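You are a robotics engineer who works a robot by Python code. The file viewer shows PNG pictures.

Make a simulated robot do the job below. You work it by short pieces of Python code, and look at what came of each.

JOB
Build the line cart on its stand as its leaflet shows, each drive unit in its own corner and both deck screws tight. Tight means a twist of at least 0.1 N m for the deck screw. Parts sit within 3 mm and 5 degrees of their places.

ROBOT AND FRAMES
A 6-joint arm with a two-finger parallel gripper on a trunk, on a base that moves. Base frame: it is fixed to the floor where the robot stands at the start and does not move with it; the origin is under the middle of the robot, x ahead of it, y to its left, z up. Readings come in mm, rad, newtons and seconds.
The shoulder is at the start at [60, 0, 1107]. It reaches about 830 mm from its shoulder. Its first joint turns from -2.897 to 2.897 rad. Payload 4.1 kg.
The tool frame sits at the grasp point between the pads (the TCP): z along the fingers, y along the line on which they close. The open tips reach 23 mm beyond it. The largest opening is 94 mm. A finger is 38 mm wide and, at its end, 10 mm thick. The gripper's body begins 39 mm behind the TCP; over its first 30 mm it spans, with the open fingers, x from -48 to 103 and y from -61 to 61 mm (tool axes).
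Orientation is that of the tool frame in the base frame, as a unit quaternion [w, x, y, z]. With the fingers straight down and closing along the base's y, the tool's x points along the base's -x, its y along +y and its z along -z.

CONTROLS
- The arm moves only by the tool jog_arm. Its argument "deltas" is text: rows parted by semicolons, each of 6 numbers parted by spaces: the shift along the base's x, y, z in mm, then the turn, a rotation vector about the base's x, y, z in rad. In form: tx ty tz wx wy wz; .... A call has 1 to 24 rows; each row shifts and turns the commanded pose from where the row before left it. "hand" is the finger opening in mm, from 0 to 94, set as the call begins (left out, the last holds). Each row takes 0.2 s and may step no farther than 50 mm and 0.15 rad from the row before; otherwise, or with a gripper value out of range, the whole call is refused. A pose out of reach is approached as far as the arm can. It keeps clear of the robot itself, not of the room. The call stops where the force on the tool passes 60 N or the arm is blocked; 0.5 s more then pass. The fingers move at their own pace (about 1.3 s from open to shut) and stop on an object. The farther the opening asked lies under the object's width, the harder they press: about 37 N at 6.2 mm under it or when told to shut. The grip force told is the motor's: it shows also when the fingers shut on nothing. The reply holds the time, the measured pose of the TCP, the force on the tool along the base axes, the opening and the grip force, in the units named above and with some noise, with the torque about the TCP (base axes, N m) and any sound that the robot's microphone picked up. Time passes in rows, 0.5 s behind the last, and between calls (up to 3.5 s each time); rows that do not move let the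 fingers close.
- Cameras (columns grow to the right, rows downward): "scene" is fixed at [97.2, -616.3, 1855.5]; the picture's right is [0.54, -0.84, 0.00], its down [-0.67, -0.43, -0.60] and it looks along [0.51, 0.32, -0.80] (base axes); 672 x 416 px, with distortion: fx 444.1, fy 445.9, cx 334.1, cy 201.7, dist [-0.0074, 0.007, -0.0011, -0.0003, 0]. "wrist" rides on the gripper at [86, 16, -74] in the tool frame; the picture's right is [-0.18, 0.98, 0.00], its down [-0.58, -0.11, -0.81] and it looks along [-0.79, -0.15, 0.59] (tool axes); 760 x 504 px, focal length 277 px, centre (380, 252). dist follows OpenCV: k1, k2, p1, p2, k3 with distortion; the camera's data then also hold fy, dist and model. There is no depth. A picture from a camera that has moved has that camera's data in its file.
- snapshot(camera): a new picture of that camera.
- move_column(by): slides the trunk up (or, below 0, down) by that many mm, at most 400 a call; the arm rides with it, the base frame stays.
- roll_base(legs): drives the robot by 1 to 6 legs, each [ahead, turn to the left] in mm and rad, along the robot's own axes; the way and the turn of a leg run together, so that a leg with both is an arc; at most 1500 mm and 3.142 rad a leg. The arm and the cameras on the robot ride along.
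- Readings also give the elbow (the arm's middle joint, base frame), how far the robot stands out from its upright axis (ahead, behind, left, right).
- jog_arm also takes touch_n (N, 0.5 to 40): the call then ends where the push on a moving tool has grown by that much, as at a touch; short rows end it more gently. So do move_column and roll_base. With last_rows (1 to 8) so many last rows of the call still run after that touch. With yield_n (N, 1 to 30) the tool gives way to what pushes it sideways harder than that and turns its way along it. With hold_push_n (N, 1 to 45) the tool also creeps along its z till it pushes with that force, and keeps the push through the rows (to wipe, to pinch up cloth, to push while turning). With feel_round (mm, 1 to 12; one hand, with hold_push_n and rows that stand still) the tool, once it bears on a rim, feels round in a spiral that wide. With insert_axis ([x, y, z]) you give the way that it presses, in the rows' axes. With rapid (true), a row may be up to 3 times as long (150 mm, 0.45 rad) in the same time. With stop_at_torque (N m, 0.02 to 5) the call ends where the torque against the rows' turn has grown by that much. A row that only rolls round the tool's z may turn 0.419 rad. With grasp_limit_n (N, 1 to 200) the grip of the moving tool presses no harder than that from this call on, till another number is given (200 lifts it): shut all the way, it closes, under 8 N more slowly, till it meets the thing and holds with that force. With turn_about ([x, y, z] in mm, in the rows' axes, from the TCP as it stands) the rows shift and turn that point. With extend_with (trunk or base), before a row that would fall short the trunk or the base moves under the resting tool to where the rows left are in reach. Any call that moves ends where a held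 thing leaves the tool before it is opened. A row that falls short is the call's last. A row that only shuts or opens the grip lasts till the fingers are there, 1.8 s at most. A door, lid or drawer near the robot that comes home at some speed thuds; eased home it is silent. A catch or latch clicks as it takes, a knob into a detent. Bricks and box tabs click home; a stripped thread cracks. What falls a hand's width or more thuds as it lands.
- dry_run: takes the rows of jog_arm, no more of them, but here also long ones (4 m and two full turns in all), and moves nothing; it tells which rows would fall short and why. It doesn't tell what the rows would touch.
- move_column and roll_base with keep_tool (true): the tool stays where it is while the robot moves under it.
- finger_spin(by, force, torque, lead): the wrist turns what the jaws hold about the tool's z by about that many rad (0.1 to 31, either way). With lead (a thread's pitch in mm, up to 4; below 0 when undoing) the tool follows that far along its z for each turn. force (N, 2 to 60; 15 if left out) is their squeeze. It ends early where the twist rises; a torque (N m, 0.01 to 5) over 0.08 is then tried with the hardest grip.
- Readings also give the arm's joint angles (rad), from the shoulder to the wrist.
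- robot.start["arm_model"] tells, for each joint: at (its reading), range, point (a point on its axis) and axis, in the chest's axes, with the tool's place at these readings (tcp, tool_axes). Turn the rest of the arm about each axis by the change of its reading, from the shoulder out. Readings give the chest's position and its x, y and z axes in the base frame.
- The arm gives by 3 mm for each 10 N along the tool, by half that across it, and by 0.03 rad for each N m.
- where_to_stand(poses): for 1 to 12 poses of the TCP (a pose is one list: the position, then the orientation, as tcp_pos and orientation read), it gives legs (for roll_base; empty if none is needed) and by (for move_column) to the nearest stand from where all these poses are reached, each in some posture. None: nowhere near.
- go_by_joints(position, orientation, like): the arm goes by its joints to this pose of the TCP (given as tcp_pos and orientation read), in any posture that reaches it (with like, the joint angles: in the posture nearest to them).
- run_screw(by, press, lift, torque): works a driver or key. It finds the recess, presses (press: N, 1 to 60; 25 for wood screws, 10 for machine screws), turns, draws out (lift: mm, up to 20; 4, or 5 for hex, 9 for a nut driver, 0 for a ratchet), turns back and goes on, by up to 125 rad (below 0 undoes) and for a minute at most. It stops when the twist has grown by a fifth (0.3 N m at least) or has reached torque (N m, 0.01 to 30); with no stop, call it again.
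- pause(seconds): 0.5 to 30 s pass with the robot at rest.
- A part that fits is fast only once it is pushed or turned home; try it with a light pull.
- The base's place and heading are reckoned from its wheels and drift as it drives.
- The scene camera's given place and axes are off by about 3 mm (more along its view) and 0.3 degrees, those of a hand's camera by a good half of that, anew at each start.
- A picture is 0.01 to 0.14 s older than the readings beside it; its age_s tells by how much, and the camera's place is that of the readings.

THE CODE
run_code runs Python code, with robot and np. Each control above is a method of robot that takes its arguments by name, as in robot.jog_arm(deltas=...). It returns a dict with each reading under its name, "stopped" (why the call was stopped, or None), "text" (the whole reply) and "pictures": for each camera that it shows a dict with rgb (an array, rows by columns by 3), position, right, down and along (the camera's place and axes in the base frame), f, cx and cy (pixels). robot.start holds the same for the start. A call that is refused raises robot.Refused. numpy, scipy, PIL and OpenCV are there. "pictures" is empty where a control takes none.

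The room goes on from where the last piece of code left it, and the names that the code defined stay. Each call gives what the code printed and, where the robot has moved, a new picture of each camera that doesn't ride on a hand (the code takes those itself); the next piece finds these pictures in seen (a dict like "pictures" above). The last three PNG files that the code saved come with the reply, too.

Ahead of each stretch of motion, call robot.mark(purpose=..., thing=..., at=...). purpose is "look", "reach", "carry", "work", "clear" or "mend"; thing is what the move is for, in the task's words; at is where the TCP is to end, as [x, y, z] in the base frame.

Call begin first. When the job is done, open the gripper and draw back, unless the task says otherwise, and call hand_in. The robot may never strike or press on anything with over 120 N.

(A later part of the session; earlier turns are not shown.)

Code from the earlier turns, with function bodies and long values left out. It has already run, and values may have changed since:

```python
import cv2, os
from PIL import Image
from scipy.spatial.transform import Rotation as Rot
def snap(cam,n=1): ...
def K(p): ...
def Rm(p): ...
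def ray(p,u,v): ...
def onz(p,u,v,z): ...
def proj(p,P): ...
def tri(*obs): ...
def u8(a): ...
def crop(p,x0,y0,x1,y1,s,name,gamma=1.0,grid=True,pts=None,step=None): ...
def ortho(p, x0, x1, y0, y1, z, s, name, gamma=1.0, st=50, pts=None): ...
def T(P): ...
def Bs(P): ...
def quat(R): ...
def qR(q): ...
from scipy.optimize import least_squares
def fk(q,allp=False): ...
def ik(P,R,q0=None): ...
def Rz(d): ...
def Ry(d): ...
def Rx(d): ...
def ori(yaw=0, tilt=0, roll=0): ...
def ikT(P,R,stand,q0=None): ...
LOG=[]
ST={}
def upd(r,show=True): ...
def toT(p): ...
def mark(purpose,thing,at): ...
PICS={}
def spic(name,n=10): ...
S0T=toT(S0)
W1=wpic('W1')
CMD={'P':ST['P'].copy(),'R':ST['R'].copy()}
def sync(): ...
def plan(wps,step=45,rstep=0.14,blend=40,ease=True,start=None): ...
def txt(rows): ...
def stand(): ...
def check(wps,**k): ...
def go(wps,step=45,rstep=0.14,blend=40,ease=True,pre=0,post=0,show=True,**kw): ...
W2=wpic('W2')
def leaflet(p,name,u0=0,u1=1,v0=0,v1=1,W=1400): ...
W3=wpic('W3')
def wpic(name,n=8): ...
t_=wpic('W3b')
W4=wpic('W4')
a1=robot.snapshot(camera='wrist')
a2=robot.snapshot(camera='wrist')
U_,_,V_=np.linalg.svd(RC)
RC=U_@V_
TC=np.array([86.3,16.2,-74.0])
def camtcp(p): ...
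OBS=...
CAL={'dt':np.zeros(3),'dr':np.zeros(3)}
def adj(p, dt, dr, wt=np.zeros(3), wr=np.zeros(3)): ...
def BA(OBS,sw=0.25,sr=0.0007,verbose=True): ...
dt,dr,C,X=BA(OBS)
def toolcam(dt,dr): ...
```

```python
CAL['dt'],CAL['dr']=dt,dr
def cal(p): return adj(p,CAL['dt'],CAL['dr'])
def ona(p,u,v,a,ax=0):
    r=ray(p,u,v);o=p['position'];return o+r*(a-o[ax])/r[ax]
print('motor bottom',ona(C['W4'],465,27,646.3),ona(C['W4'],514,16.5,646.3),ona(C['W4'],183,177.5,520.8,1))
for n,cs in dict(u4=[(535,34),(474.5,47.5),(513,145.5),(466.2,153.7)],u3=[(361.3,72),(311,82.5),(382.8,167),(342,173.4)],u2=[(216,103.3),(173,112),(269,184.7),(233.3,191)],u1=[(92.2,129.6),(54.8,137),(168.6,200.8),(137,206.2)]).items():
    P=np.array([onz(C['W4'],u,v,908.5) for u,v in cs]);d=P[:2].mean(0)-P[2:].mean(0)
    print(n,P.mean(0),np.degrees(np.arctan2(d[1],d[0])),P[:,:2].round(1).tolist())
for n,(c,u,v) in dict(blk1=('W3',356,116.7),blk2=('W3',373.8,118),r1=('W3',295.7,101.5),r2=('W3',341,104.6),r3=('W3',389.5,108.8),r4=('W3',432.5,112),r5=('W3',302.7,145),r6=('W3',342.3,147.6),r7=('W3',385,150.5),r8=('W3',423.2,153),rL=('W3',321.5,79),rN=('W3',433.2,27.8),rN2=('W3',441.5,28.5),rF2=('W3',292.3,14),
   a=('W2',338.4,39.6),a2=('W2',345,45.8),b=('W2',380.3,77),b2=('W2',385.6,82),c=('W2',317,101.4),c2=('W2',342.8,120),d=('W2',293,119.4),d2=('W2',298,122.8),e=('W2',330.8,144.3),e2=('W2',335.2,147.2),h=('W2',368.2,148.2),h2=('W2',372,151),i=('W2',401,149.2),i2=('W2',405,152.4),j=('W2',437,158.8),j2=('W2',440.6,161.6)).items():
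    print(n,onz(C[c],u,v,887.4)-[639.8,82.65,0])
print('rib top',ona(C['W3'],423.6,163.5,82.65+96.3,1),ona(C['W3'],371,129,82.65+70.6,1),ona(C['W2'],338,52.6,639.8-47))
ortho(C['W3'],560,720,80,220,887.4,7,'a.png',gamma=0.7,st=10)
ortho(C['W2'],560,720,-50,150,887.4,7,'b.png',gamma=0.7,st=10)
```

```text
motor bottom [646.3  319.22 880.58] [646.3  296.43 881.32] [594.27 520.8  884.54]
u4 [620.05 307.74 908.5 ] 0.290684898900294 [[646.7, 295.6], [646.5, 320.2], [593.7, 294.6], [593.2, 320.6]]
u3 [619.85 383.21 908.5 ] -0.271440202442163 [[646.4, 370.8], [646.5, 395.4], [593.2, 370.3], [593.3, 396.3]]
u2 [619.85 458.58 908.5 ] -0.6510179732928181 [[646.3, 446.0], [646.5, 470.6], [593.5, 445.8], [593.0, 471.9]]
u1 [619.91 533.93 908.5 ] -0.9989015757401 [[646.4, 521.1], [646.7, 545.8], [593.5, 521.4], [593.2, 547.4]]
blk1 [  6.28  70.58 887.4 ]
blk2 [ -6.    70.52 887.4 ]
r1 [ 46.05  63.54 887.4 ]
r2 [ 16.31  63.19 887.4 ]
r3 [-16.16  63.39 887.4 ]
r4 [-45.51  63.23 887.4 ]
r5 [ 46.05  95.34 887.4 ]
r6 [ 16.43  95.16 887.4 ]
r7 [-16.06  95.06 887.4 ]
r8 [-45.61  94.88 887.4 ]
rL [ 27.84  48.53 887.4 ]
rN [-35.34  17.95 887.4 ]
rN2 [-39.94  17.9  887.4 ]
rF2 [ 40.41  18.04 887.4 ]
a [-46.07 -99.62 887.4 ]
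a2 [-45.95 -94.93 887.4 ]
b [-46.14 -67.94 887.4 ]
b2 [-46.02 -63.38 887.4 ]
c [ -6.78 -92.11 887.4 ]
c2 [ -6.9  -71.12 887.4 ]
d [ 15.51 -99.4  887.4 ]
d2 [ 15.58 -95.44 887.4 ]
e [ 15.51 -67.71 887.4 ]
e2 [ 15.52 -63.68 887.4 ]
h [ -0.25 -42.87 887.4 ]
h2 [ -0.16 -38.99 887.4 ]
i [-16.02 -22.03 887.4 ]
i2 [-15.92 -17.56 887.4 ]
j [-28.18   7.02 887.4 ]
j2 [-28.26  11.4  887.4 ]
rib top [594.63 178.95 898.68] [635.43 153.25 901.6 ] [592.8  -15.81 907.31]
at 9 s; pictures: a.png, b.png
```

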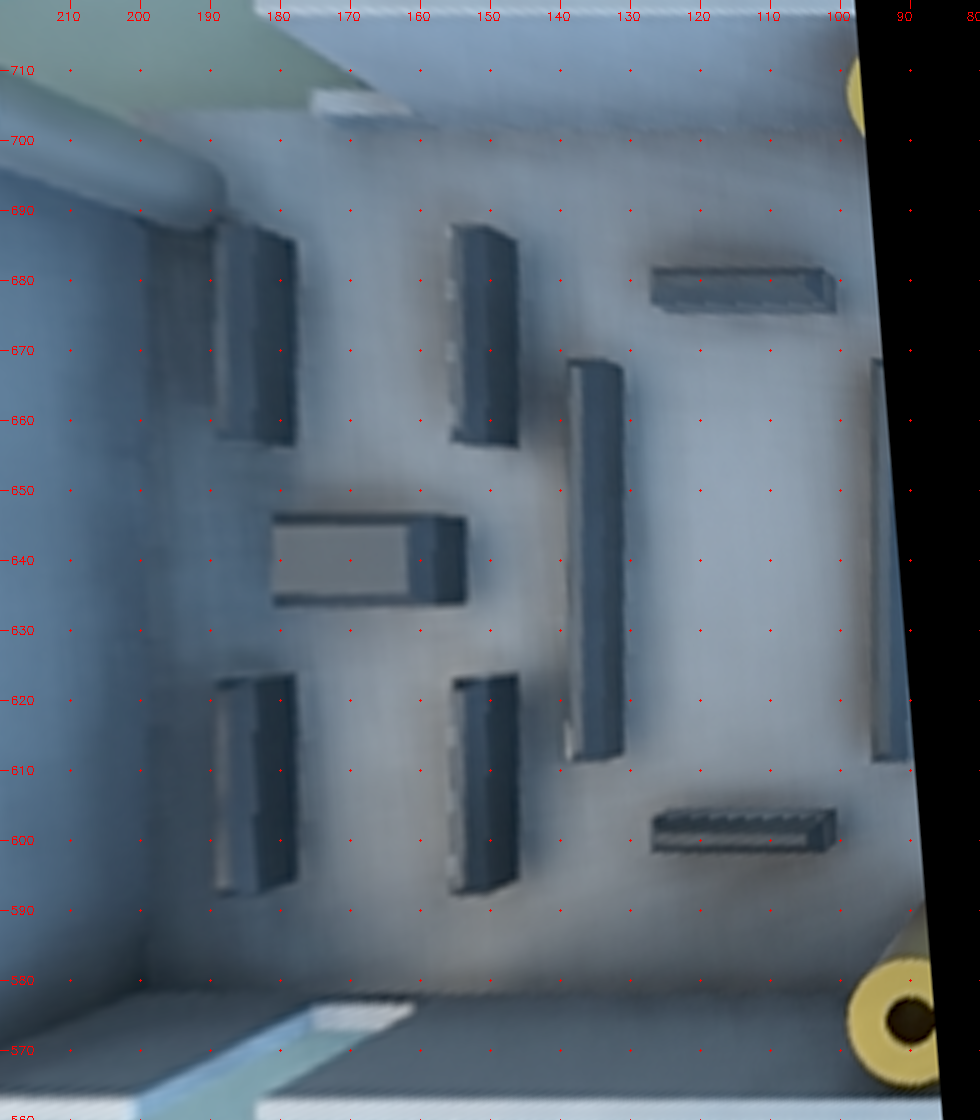

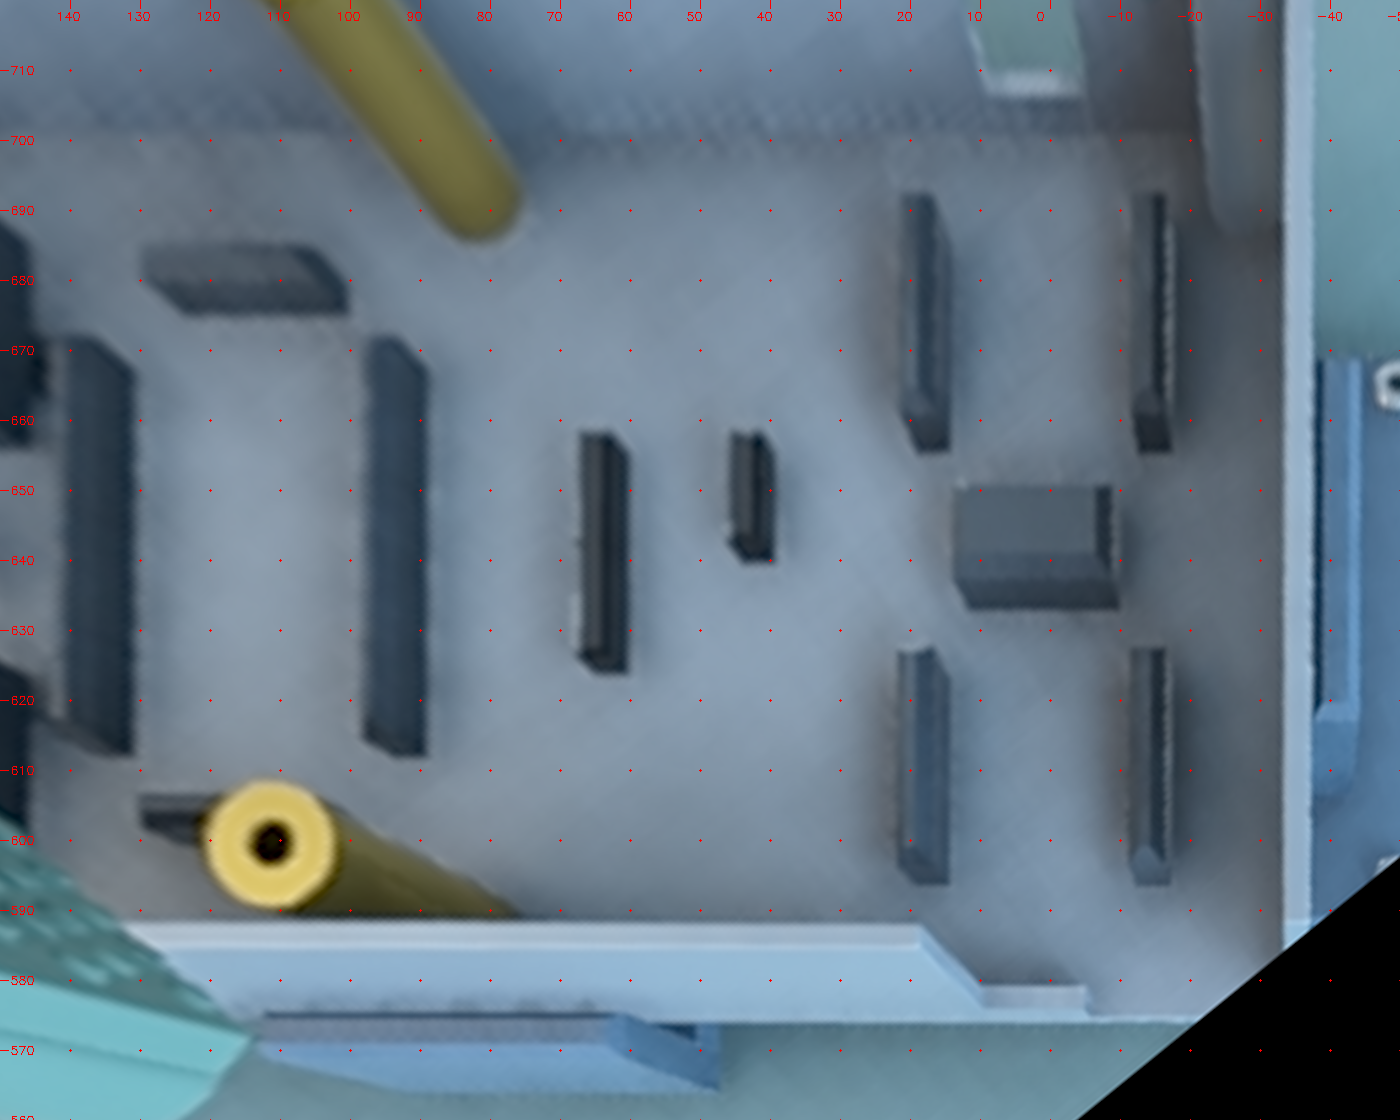

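```python
TC=np.array([86.2,16.2,-74.0])
HIST=[]
def here(show=True):
    p=toT(robot.snapshot(camera='wrist')['pictures']['wrist']);P,R=camtcp(p)
    HIST.append((P,R,ST['P'].copy(),CMD['P'].copy(),CMD['R'].copy()))
    if show: print('   here',P,'err',P-CMD['P'],'rot',1000*Rot.from_matrix(R@CMD['R'].T).as_rotvec())
    return P,R
def sync():
    CMD['P'],CMD['R']=here(False)
def grip(h,n=1,**kw): return upd(robot.jog_arm(deltas=txt([np.zeros(6)]*n),hand=h,**kw))
G=np.array([627.7,383.1,920.3])
mark('reach','yellow drive unit',G)
off=np.array([0.7,0,1.5])
go([(G-off+[0,0,25],ori(180)),(G-off,None)],step=22,blend=12);here()
W5=wpic('W5');crop(W5,180,0,580,320,3,'a.png',gamma=0.7)
```

```text
t 9.9 P [626.21 383.45 919.8 ] z [ 0. -0. -1.] yaw 179.96 F [-0.19 -0.38 -0.5 ] M [-0.02  0.   -0.01] gap 45.6 gf 0.0 stop None
    joints allow a turn about the tool's z of : [5.411, -0.524]
   here [626.15 383.76 920.28] err [-0.85  0.66  1.48] rot [-0.77 -2.41 -1.13]
at 10 s; pictures: scene, a.png
```

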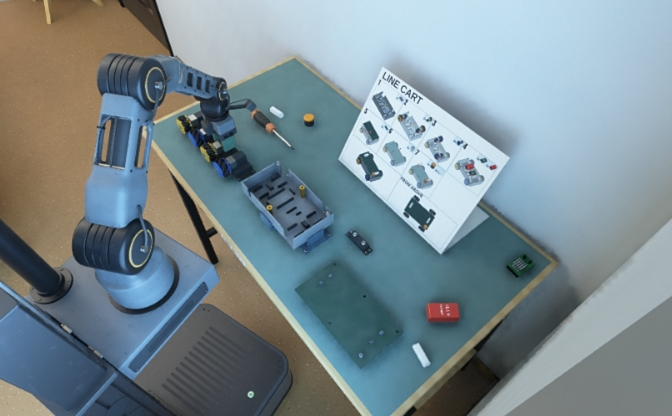

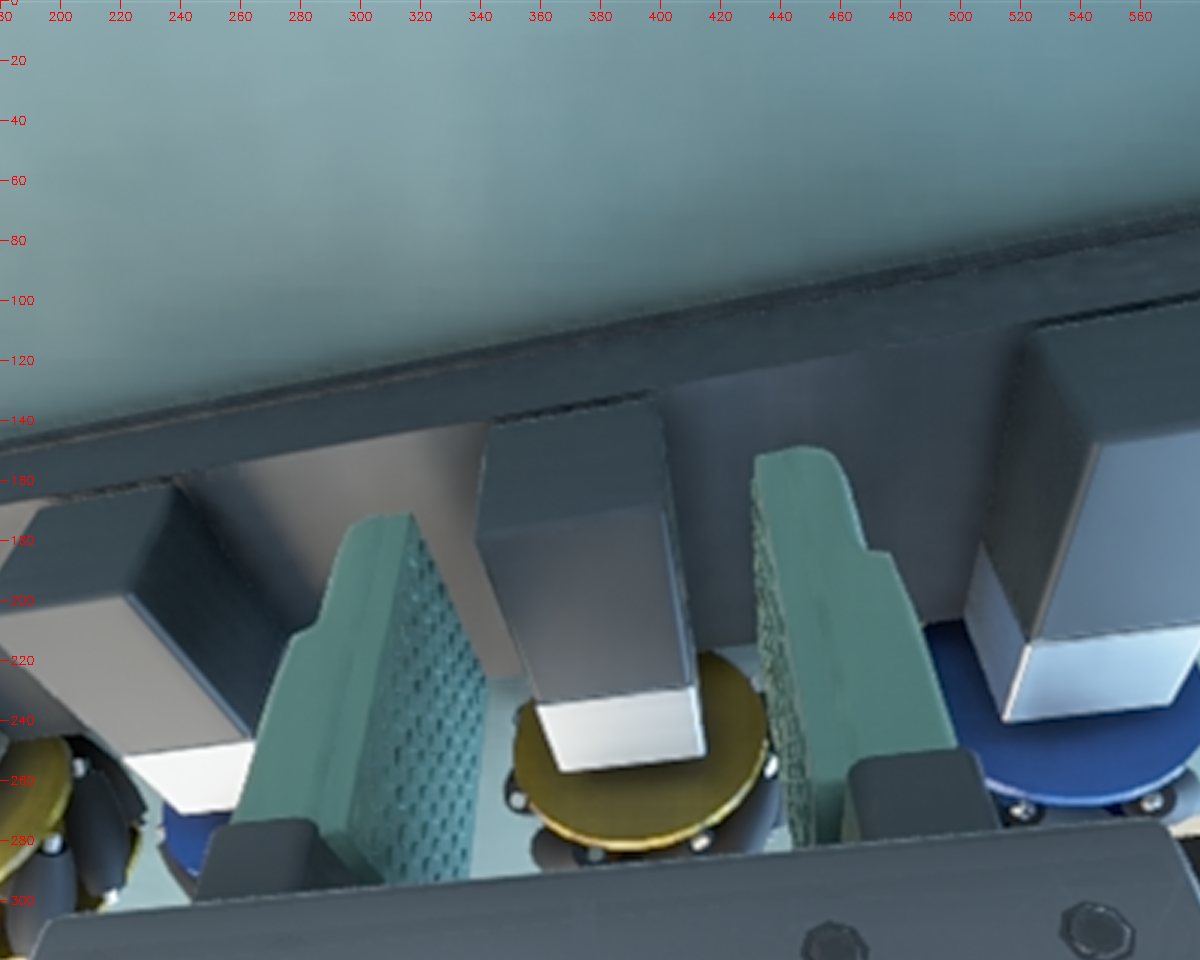

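```python
OBS['u3gr']['W5']=(412,227.6);OBS['u3gl']['W5']=(358.2,235)
OBS['u3fr']={'W4':(382.8,167),'W5':(415.3,251.7)};OBS['u3fl']={'W4':(342,173.4),'W5':(366.3,257.7)}
OBS['u4gl']['W5']=(522.5,213.5);OBS['u4fl']['W5']=(513.8,241);OBS['u2gl']['W5']=(221.3,251.8)
dt,dr,C,X=BA(OBS,verbose=False);print({k:X[k] for k in ['u3gr','u3gl','u3fr','u3fl','postN','postF','blkL']})
grip(0);here()
W6=wpic('W6')
def box(c,s,R=np.eye(3)):
    V=np.array([[i,j,k] for i in(-.5,.5) for j in(-.5,.5) for k in(-.5,.5)])*s@R.T+c
    return [(V[i],V[j]) for i in range(8) for j in range(i) if bin(i^j).count('1')==1]
def circ(c,r,R=np.eye(3),n=24):
    t=np.linspace(0,2*np.pi,n+1);V=np.c_[r*np.cos(t),r*np.sin(t),0*t]@R.T+c
    return [(V[i],V[i+1]) for i in range(n)]
def over(p,cam,segs,x0,y0,x1,y1,s,name,gamma=0.7,col=(255,0,255)):
    o=crop(p,x0,y0,x1,y1,s,name,gamma)
    for A,B in segs:
        a,b=[tuple(int(v) for v in np.round((proj(cam,Q)-[x0,y0])*s*8)) for Q in (A,B)]
        cv2.line(o,a,b,col,1,cv2.LINE_AA,3)
    Image.fromarray(o).save(name)
CAL['dt'],CAL['dr']=dt,dr
over(W6,cal(W6),box([620,383.3,895.4],[54,26,26]),300,110,480,300,6,'a.png')
```

```text
dt [-1.26 -0.23 -0.33] dr [-0.08  0.17 -1.38] sd [0.69 0.68 1.78 1.09 1.53 2.34]
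S0 [-0.45  1.4  -1.97  0.32 -1.97  0.31]
W1 [ 0.02  0.17  0.09  0.25 -0.31  0.4 ]
W2 [ 0.21 -0.22 -0.12 -0.29 -0.05 -0.77]
W3 [-0.24 -0.07 -0.15 -0.49  0.4   0.18]
W4 [-0.42  0.58 -0.02  0.43  0.25 -0.04]
W5 [ 0.44 -0.33  0.21 -0.01 -0.09  0.22]
{'u3gr': array([612.01, 370.8 , 908.49]), 'u3gl': array([612.4 , 396.61, 909.03]), 'u3fr': array([592.85, 370.79, 908.47]), 'u3fl': array([593.39, 396.84, 909.24]), 'postN': array([586.96,  82.82, 925.32]), 'postF': array([692.81,  82.83, 925.37]), 'blkL': array([633.65, 153.44, 887.44])}
t 11.0 P [626.43 383.41 919.8 ] z [ 0. -0. -1.] yaw 179.96 F [0.03 0.54 1.  ] M [ 0.02 -0.02 -0.01] gap 25.1 gf 36.7 stop None
    mean force : [-0.08, -0.35, 0.28]
    joints allow a turn about the tool's z of : [5.411, -0.524]
   here [626.46 383.86 920.24] err [-0.54  0.76  1.44] rot [-0.72 -2.88 -1.01]
at 11 s; pictures: scene, a.png
```

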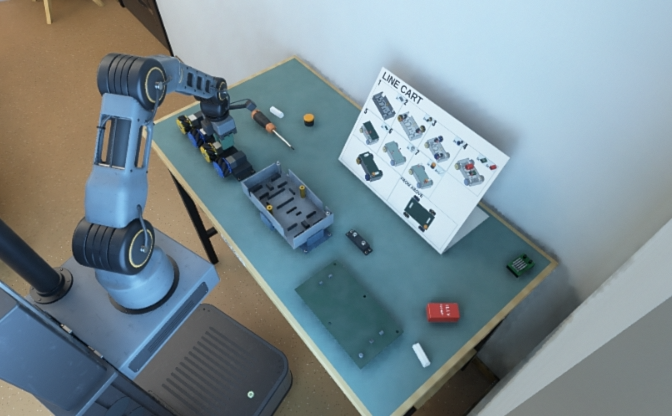

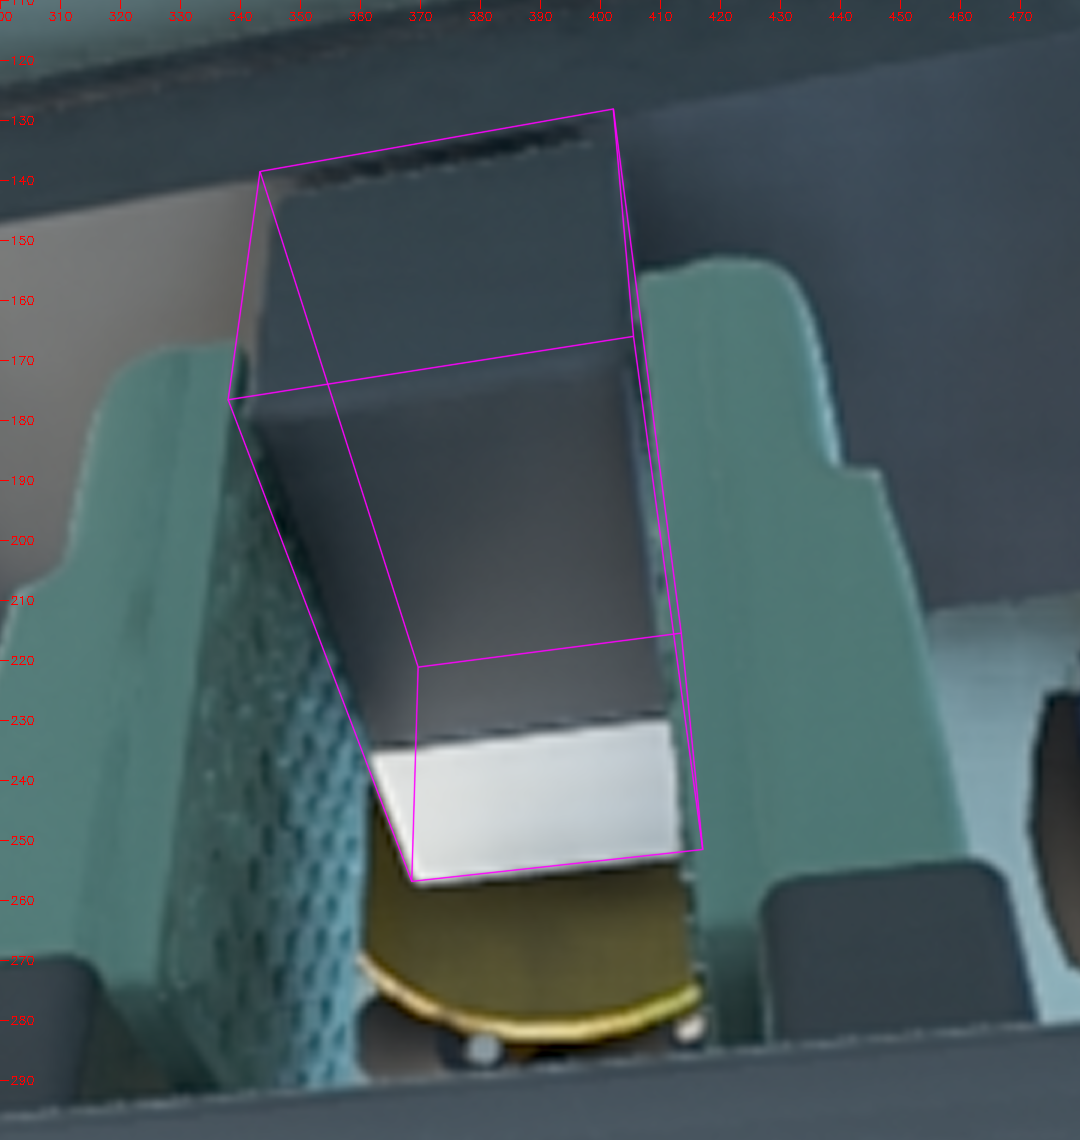

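```python
CC=np.array([639.85,82.75,887.4])
PL=np.array([667.0,1.25,925.4])
mark('carry','yellow drive unit',PL)
wp=[([627,383,992],ori(180)),([640,300,1015],ori(130)),([660,80,1015],ori(30)),([667,1.25,990],ori(0))]
check(wp)
go(wp,blend=25);here()
W7=wpic('W7')
def chassis(c=None,yaw=0):
    c=CC if c is None else c;R=Rz(yaw);S=[]
    def B(x,y,z0,sx,sy,h): return box(c+R@np.array([x,y,z0+h/2]),[sx,sy,h],R)
    for sx in(-1,1):
        for sy in(-1,1):
            for y in(65.6,97.3): S+=B(sx*31,sy*y,0,30,4.4,0)
        S+=B(0,sx*81.4,0,12.6,21,0)
        S+=circ(c+R@np.array([sx*52.9,0,38]),7.5)+circ(c+R@np.array([sx*52.9,0,38]),2.5)
        S+=circ(c+R@np.array([52.9,sx*110.7,38]),5.5)
        S+=B(sx*37.8,30,0,4.4,24,0)
    S+=B(0,9.2,0,56,4.4,0)+B(0,50.7,0,56,4.4,0)+B(0,-19.8,0,32,4.4,0)+B(8,-40.9,0,16,4.4,0)
    S+=B(0,0,38,130,238,0)
    return S
over(W7,cal(W7),chassis(),180,0,700,280,3,'a.png')
```

```text
rows 26 maxerr 0.0 qmin [-0.35  0.35  0.    1.66  0.    0.8  -2.48] qmax [ 0.5   0.68  0.    1.95  0.    0.9  -0.18] qend [ 0.5   0.43  0.    1.9   0.    0.8  -0.18]
t 16.3 P [663.61  24.75 999.  ] z [ 0. -0. -1.] yaw 8.63 F [ 0.    0.32 -1.2 ] M [-0.01  0.06 -0.04] gap 25.1 gf 37.3 stop None
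    joints allow a turn about the tool's z of : [3.142, -2.618]
t 17.0 P [665.01   1.85 991.2 ] z [-0. -0. -1.] yaw -0.27 F [-0.   -0.63 -1.  ] M [-0.03  0.04  0.01] gap 25.1 gf 37.4 stop None
    joints allow a turn about the tool's z of : [3.142, -2.793]
   here [668.02   1.09 991.26] err [ 1.02 -0.16  1.26] rot [-0.64  4.01 -3.45]
at 17 s; pictures: scene, a.png
```

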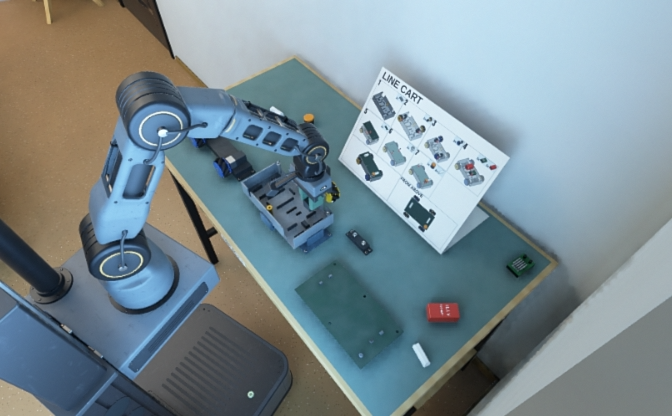

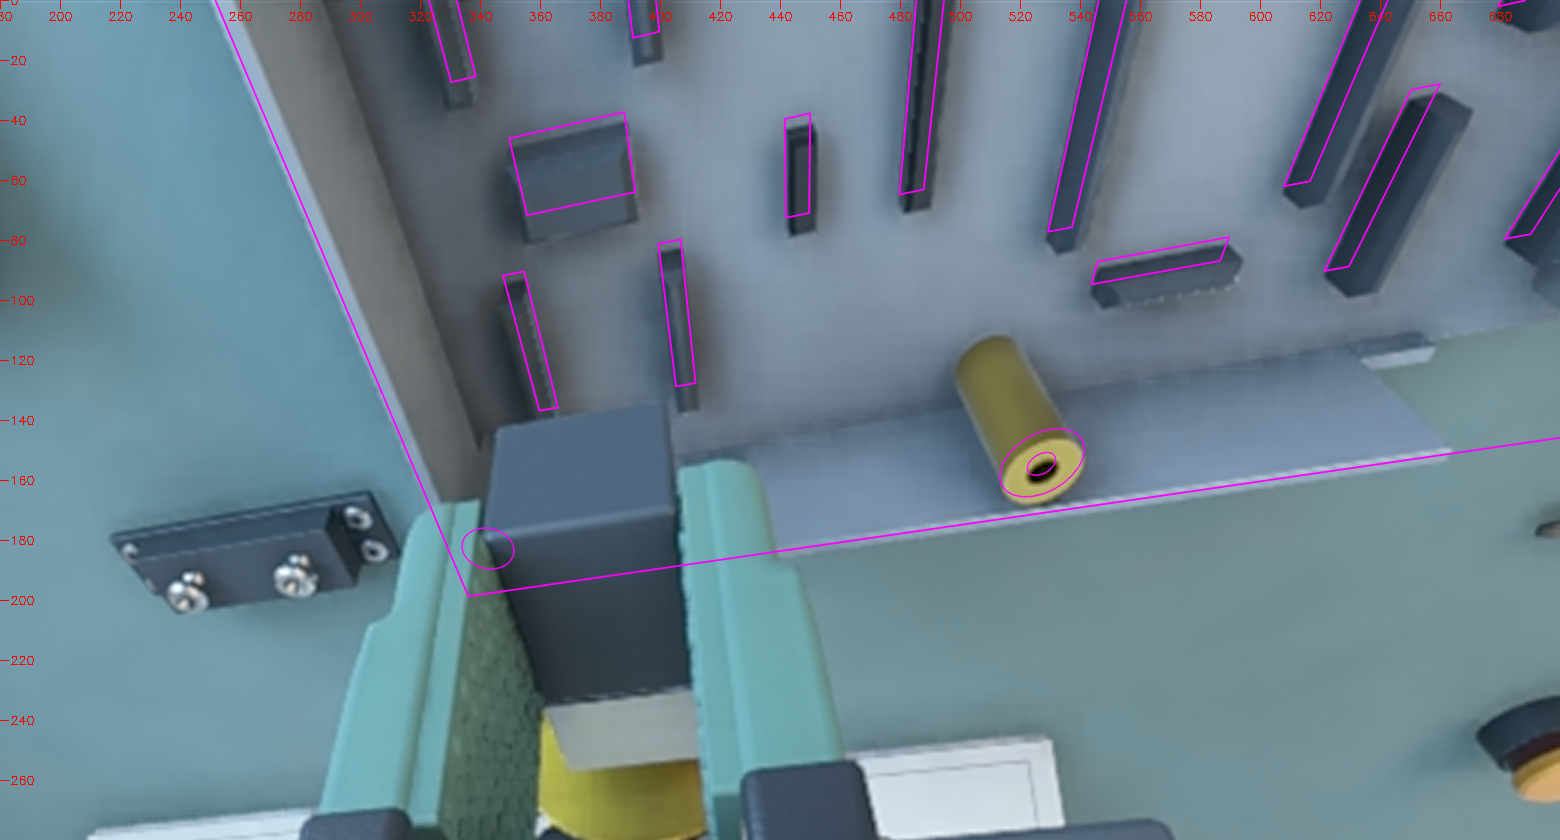

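```python
def go(wps,step=48,rstep=0.147,blend=40,ease=True,pre=0,post=0,show=True,**kw):
    rows,out=plan(wps,step,rstep,blend,ease)
    if len(rows)+pre+post>24 and len(plan(wps,step,rstep,blend,False)[0])+pre+post<=24: rows,out=plan(wps,step,rstep,blend,False)
    rows=[np.zeros(6)]*pre+rows+[np.zeros(6)]*post
    for i in range(0,len(rows),24):
        r=upd(robot.jog_arm(deltas=txt(rows[i:i+24]),**kw),show)
        kw.pop('hand',None)
        if r['stopped']: sync();return r
    CMD['P'],CMD['R']=out[-1][0].copy(),out[-1][1].copy()
    return r
go([([667.3,1.6,941],ori(0.1))],step=20);here()
W8=wpic('W8')
over(W8,cal(W8),chassis(),260,20,660,280,4,'a.png')
crop(W8,260,20,660,280,4,'b.png',gamma=0.7)
crop(W7,200,0,680,230,3.3,'c.png',gamma=0.7)
```

```text
t 18.3 P [664.76   1.66 949.5 ] z [ 0.03  0.   -1.  ] yaw -0.15 F [-5.95 -0.16 18.6 ] M [ 0.09 -0.55  0.04] gap 25.6 gf 37.4 stop None
    joints allow a turn about the tool's z of : [3.142, -2.793]
   here [665.07   2.35 949.76] err [-2.23  0.75  8.76] rot [ -1.61 -24.47  -2.09]
at 18 s; pictures: scene, a.png, b.png, c.png
```

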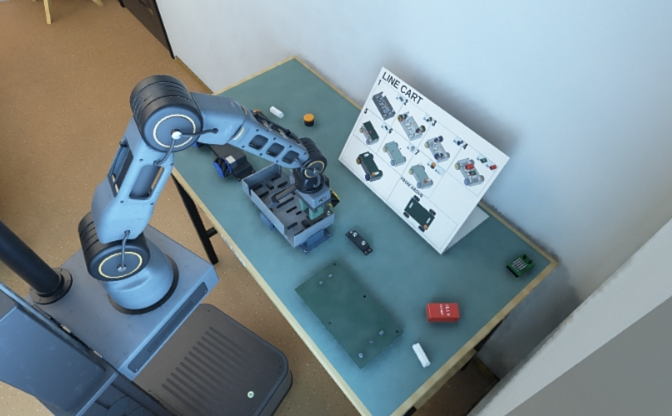

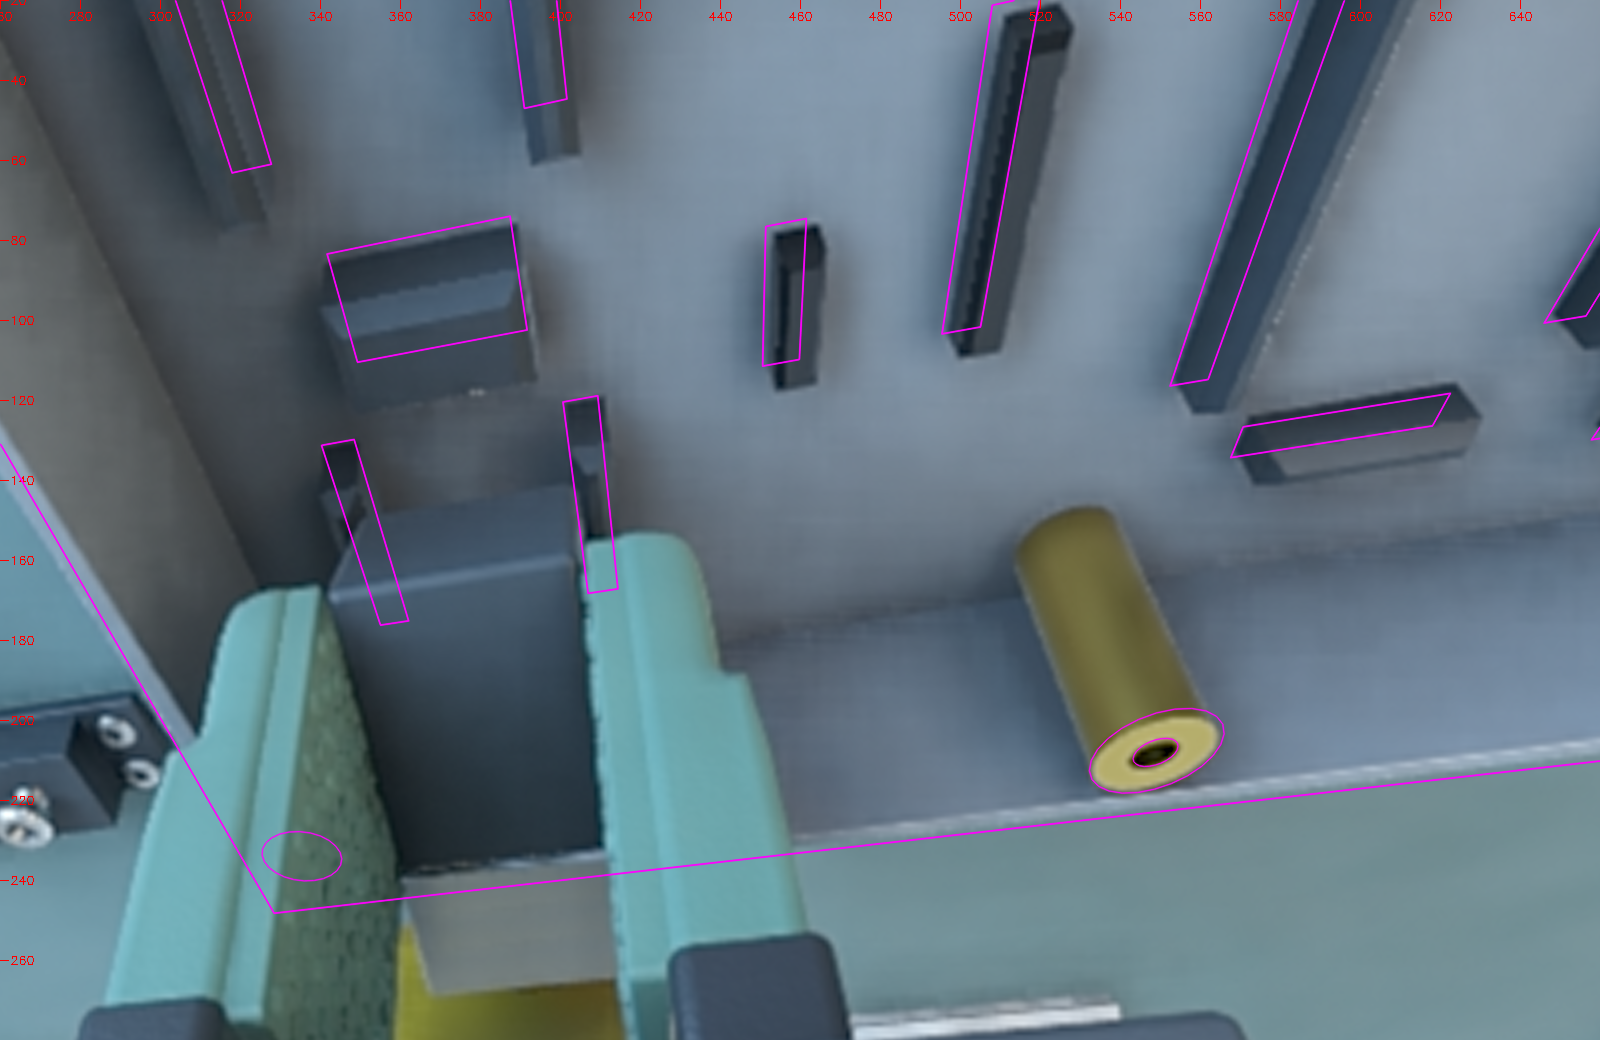

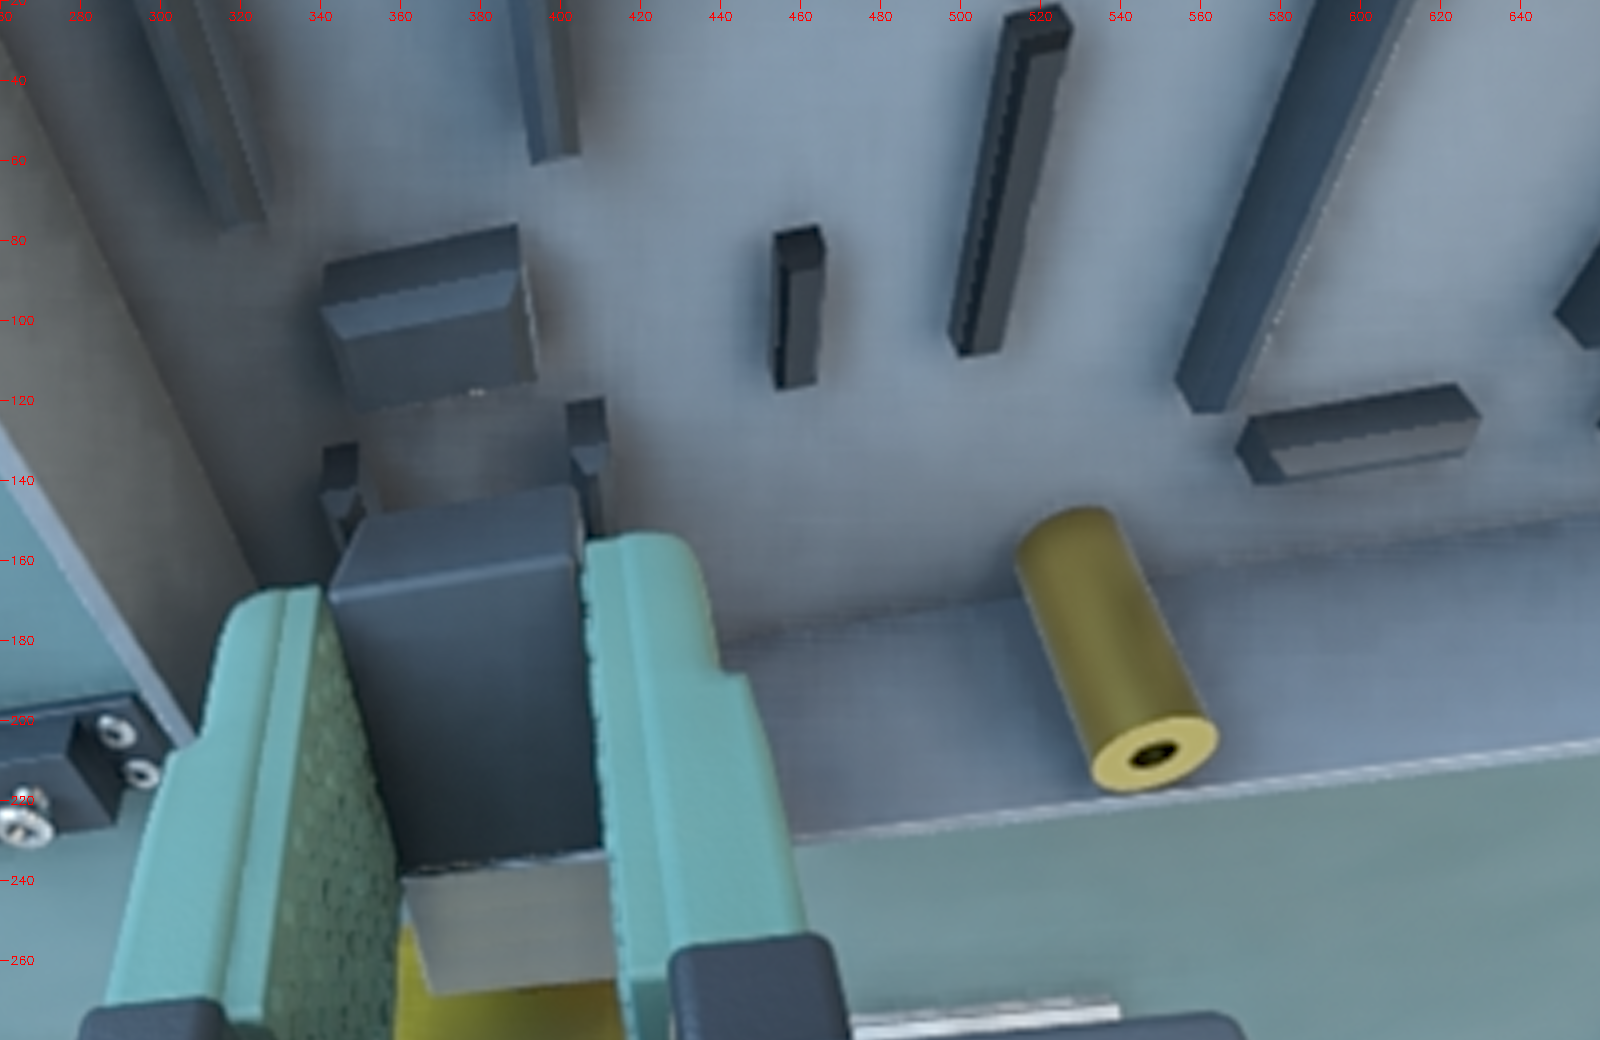

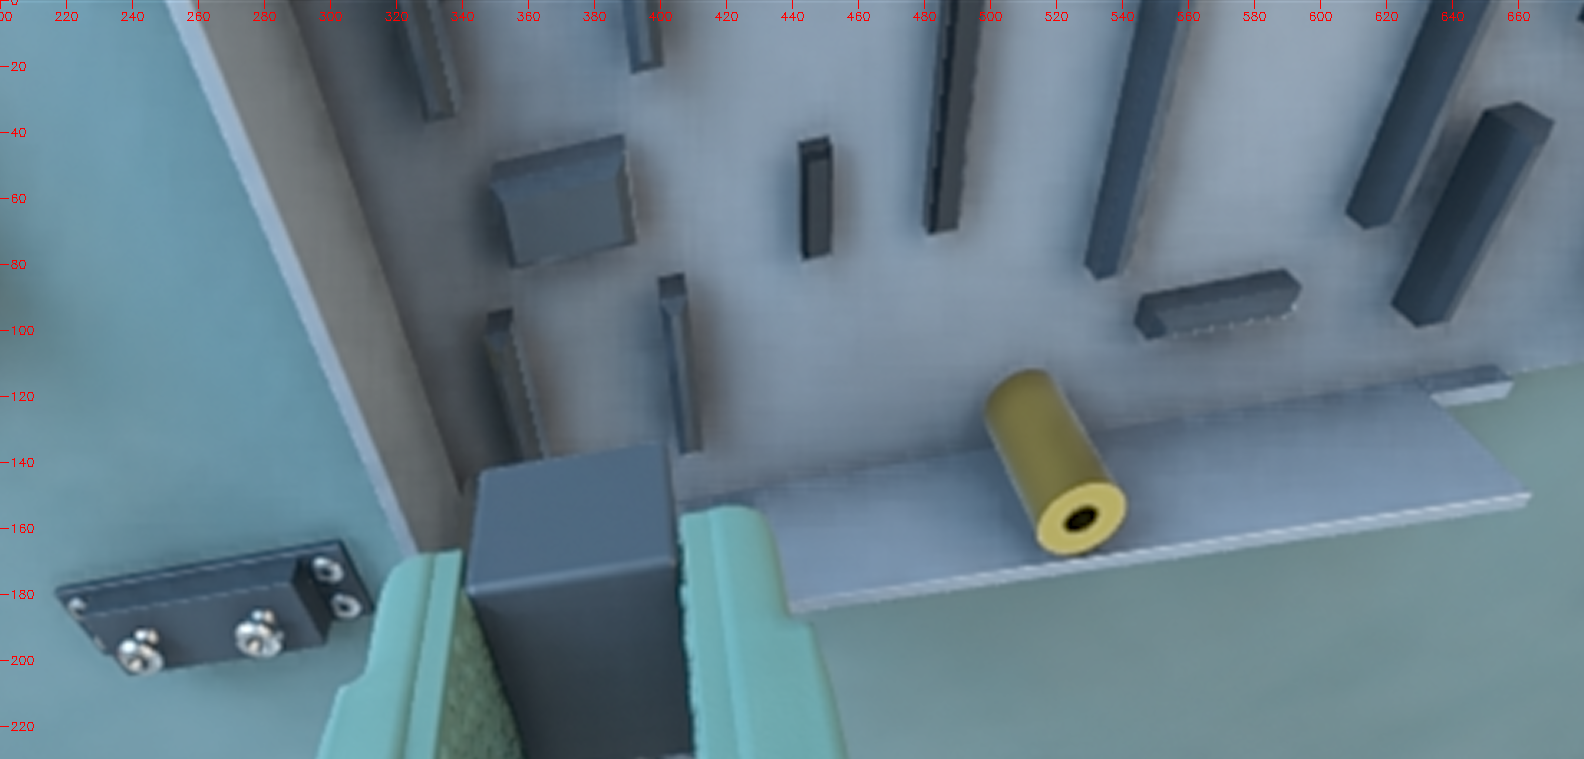

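```python
def tcam(): return toolcam(CAL['dt'],CAL['dr'])
# unit frame: like tool frame when held square: +x tail, z down, origin at the top centre of the motor body
UP={'ttl':[26.6,-12.2,0.4],'ttr':[26.6,12.2,0.4],'tbl':[26.6,-12.2,25.6],'tbr':[26.6,12.2,25.6],'gl':[-7.6,-13,0],'fl':[-26.8,-13,0]}
def fitunit(o):
    def f(x):
        R=Ry(x[3]);return np.concatenate([proj(tcam(),R@np.array(UP[k])+x[:3])-uv for k,uv in o.items()])
    s=least_squares(f,[-7,0,12,0]);print(s.x,np.round(s.fun,1));return s.x
u7=fitunit(dict(ttl=(341.5,179),ttr=(404,169.5),tbl=(345.5,142.5),tbr=(401,133.5),gl=(361,235.5),fl=(368.5,257)))
u8_=fitunit(dict(ttl=(342,169.5),ttr=(403.5,159.5),tbl=(352,148.5),tbr=(403,140.5),gl=(360,239.5),fl=(367.5,269)))
for u in(u7,u8_):
    print('finger corners in unit frame',[Ry(u[3]).T@(np.array([x,0,23])-u[:3]) for x in(19,-19)],'tcp',Ry(u[3]).T@(-u[:3]))
P,R=camtcp(W8)
for n,v in dict(nose_bot=[-27,0,26],tail_bot=[27,0,26]).items(): print(n,P+R@(Ry(u8_[3])@np.array(v)+u8_[:3]))
OBS['postF']['W7']=(527.3,156.7);OBS['postF']['W8']=(548.2,208.2)
OBS['blkR1']={'W2':(317,101.4),'W7':(350,48.6),'W8':(341,86)}
OBS['blkR2']={'W2':(342.8,120),'W7':(389,40.6),'W8':(389.3,76)}
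OBS['h']={'W2':(368.2,148.2),'W7':(442.3,42.7),'W8':(453.2,78)}
OBS['e']={'W2':(330.8,144.3),'W7':(399.6,83.5),'W8':(401.3,120.6)}
OBS['d']={'W2':(293,119.4),'W7':(347.2,94.6),'W8':(340.3,132)}
OBS['fwL']['W7']=(663.8,150.2);OBS['fwL']['W3']=(260.7,148.5);OBS['fwL']['W2']=(419.3,270.3);OBS['fwL']['W1']=(483.3,212.5)
OBS['scr1']['W7']=(278.2,193.6);OBS['scr2']['W7']=(242.3,199)
OBS.pop('nwR',None)
dt,dr,C,X=BA(OBS,sw=0.7,sr=0.001,verbose=False);print({k:X[k] for k in ['postN','postF','blkL','blkR1','blkR2','h','e','d','fwL','scr1','scr2','u4tr','u4fr','u4gr']})
print('wall foot',[onz(C['W8'],u,v,887.4) for u,v in[(450,177.5),(500,169.5),(650,149)]],onz(C['W7'],600,121,887.4))
```

```text
[-8.36  0.41 12.48 -0.02] [ 0.1  0.2 -0.4  0.2  0.7 -0.1 -0.3 -0.5 -0.5 -0.3  0.4  0.5]
[ -6.38   0.76  10.21 -15.89] [ 0.8 -0.2  0.1  0.1 -0.8  0.4 -0.3 -0.3 -0.3 -0.3  0.4  0.4]
finger corners in unit frame [array([27.36, -0.41, 10.51]), array([-10.64,  -0.41,  10.52])] tcp [  8.36  -0.41 -12.49]
finger corners in unit frame [array([27.92, -0.76,  5.35]), array([-8.63, -0.76, 15.76])] tcp [  3.34  -0.76 -11.57]
nose_bot [705.21   3.04 922.91]
tail_bot [653.65   3.04 906.85]
dt [-0.23 -0.98 -0.14] dr [ 0.   -0.82 -1.68] sd [0.56 0.71 1.76 1.32 1.6  2.15]
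S0 [-0.53 -0.07 -1.02  0.16 -2.11  0.59]
W1 [ 0.12  0.33  0.47  0.21 -0.46  0.36]
W2 [ 0.67  0.04 -0.46  0.21  0.03 -0.41]
W3 [-0.64 -0.16 -0.21 -0.45  0.56 -0.2 ]
W4 [-0.54  0.62  0.07  0.15 -0.06  0.24]
W5 [ 0.87 -0.39  0.45  0.22 -0.1   0.1 ]
W7 [-0.31 -0.1  -0.7  -0.38  0.32  0.04]
W8 [-0.06 -0.3   0.36 -0.11 -0.21  0.03]
{'postN': array([587.38,  82.16, 924.78]), 'postF': array([693.28,  82.38, 924.49]), 'blkL': array([634.17, 152.95, 886.92]), 'blkR1': array([632.91, -10.3 , 888.94]), 'blkR2': array([634.34,  11.31, 885.53]), 'h': array([640.19,  39.42, 886.55]), 'e': array([655.6 ,  14.18, 887.13]), 'd': array([655.05, -17.7 , 888.58]), 'fwL': array([702.73, 157.48, 924.45]), 'scr1': array([ 725.49, -100.66,  882.09]), 'scr2': array([ 725.31, -134.57,  882.7 ]), 'u4tr': array([646.67, 296.14, 906.49]), 'u4fr': array([592.92, 295.06, 906.37]), 'u4gr': array([612.04, 295.68, 906.92])}
wall foot [array([697.02,  39.21, 887.4 ]), array([696.41,  68.45, 887.4 ]), array([697.27, 148.28, 887.4 ])] [702.69 140.43 887.4 ]
at 18 s; pictures: none, as the robot has not moved
```

```python
CAL['dt'],CAL['dr']=dt,dr
u7=fitunit(dict(ttl=(341.5,179),ttr=(404,169.5),tbl=(345.5,142.5),tbr=(401,133.5),gl=(361,235.5),fl=(368.5,257)))
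u8_=fitunit(dict(ttl=(342,169.5),ttr=(403.5,159.5),tbl=(352,148.5),tbr=(403,140.5),gl=(360,239.5),fl=(367.5,269)))
print('fingers',[onz(tcam(),u,v,23) for u,v in [(497,141.5),(485.5,208),(263,179.3),(299,233)]])
c=C['W8']
print('rib',ona(c,401.3,120.6,655.8),ona(c,402.5,131.5,655.8),ona(c,406,138.5,657.8),ona(c,404.7,58.7,622.3),ona(c,404.7,58.7,624.3))
print('rib top tri',tri((c,404.7,58.7),(C['W7'],400.7,20.3),(C['W2'],358.5,122.3)))
print('blk top tri',tri((c,386.7,95),(C['W7'],387.5,51.5),(C['W2'],340.8,129)),tri((c,344,104.5),(C['W7'],351.8,59.5),(C['W2'],318,113.5)))
print('hdr top',tri((c,464,115.7),(C['W7'],451.7,77),(C['W2'],360,167)))
print('wall',[onz(c,u,v,924.6) for u,v in[(480,226.3),(600,211.5)]],[onz(C['W7'],u,v,924.6) for u,v in[(460,180.3),(600,159.3)]])
print(proj(c,[702.5,39,887]))
CC=np.array([640.3,82.25,886.8])
def chassis(c=None,yaw=0):
    c=CC if c is None else c;R=Rz(yaw);S=[]
    def B(x,y,z0,sx,sy,h): return box(c+R@np.array([x,y,z0+h/2]),[sx,sy,h],R)
    for sx in(-1,1):
        for sy in(-1,1):
            for y in(65.6,97.3): S+=B(sx*31,sy*y,0,30,4.4,0)
        S+=B(0,sx*81.4,0,12.6,21,0)
        S+=circ(c+R@np.array([sx*52.9,0,38]),7)+circ(c+R@np.array([sx*52.9,0,38]),2.5)
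        S+=circ(c+R@np.array([52.9,sx*110.7,38]),5.5)
        S+=B(sx*37.8,30,0,4.4,24,0)
    S+=B(0,9.2,0,56,4.4,0)+B(0,50.7,0,56,4.4,0)+B(0,-19.8,0,32,4.4,0)+B(8,-40.9,0,16,4.4,0)
    S+=B(0,0,38,124,233,0)
    return S
over(W7,C['W7'],chassis(),300,0,700,280,4,'a.png')
over(W3,C['W3'],chassis(),200,0,530,230,4.5,'b.png')
crop(W3,345,225,445,290,12,'c.png',gamma=0.6)
```

```text
[-7.42 -0.32 12.58 -0.07] [ 0.1  0.2 -0.4  0.2  0.8 -0.1 -0.3 -0.5 -0.5 -0.3  0.4  0.5]
[ -5.44   0.02  10.31 -15.94] [ 0.8 -0.2  0.1  0.2 -0.8  0.4 -0.3 -0.3 -0.4 -0.3  0.4  0.4]
fingers [array([17.95, 48.25, 23.  ]), array([-18.17,  48.12,  23.  ]), array([ 17.78, -49.46,  23.  ]), array([-19.21, -49.07,  23.  ])]
rib [655.8   14.2  886.44] [655.8   14.33 896.18] [657.8   15.65 899.36] [622.3   18.79 903.11] [624.3   18.86 897.83]
rib top tri (array([624.99,  18.7 , 893.9 ]), [array([-0.7, -2.1]), array([0.6, 0.4]), array([-0.5,  0.6])])
blk top tri (array([634.34,  10.11, 900.13]), [array([ 0.3, -2.8]), array([-0.2,  0. ]), array([-1. ,  1.1])]) (array([633.31,  -8.11, 903.14]), [array([ 0.1, -3. ]), array([-0.2, -0.2]), array([-1.2,  1.5])])
hdr top (array([657.81,  44.47, 888.16]), [array([-1.3, -0.2]), array([0.5, 0.6]), array([0.4, 0.1])])
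wall [array([701.29,  49.94, 924.6 ]), array([700.64, 109.01, 924.6 ])] [array([703.33,  44.67, 924.6 ]), array([702.8 , 124.62, 924.6 ])]
[449.39 183.87]
at 18 s; pictures: a.png, b.png, c.png
```

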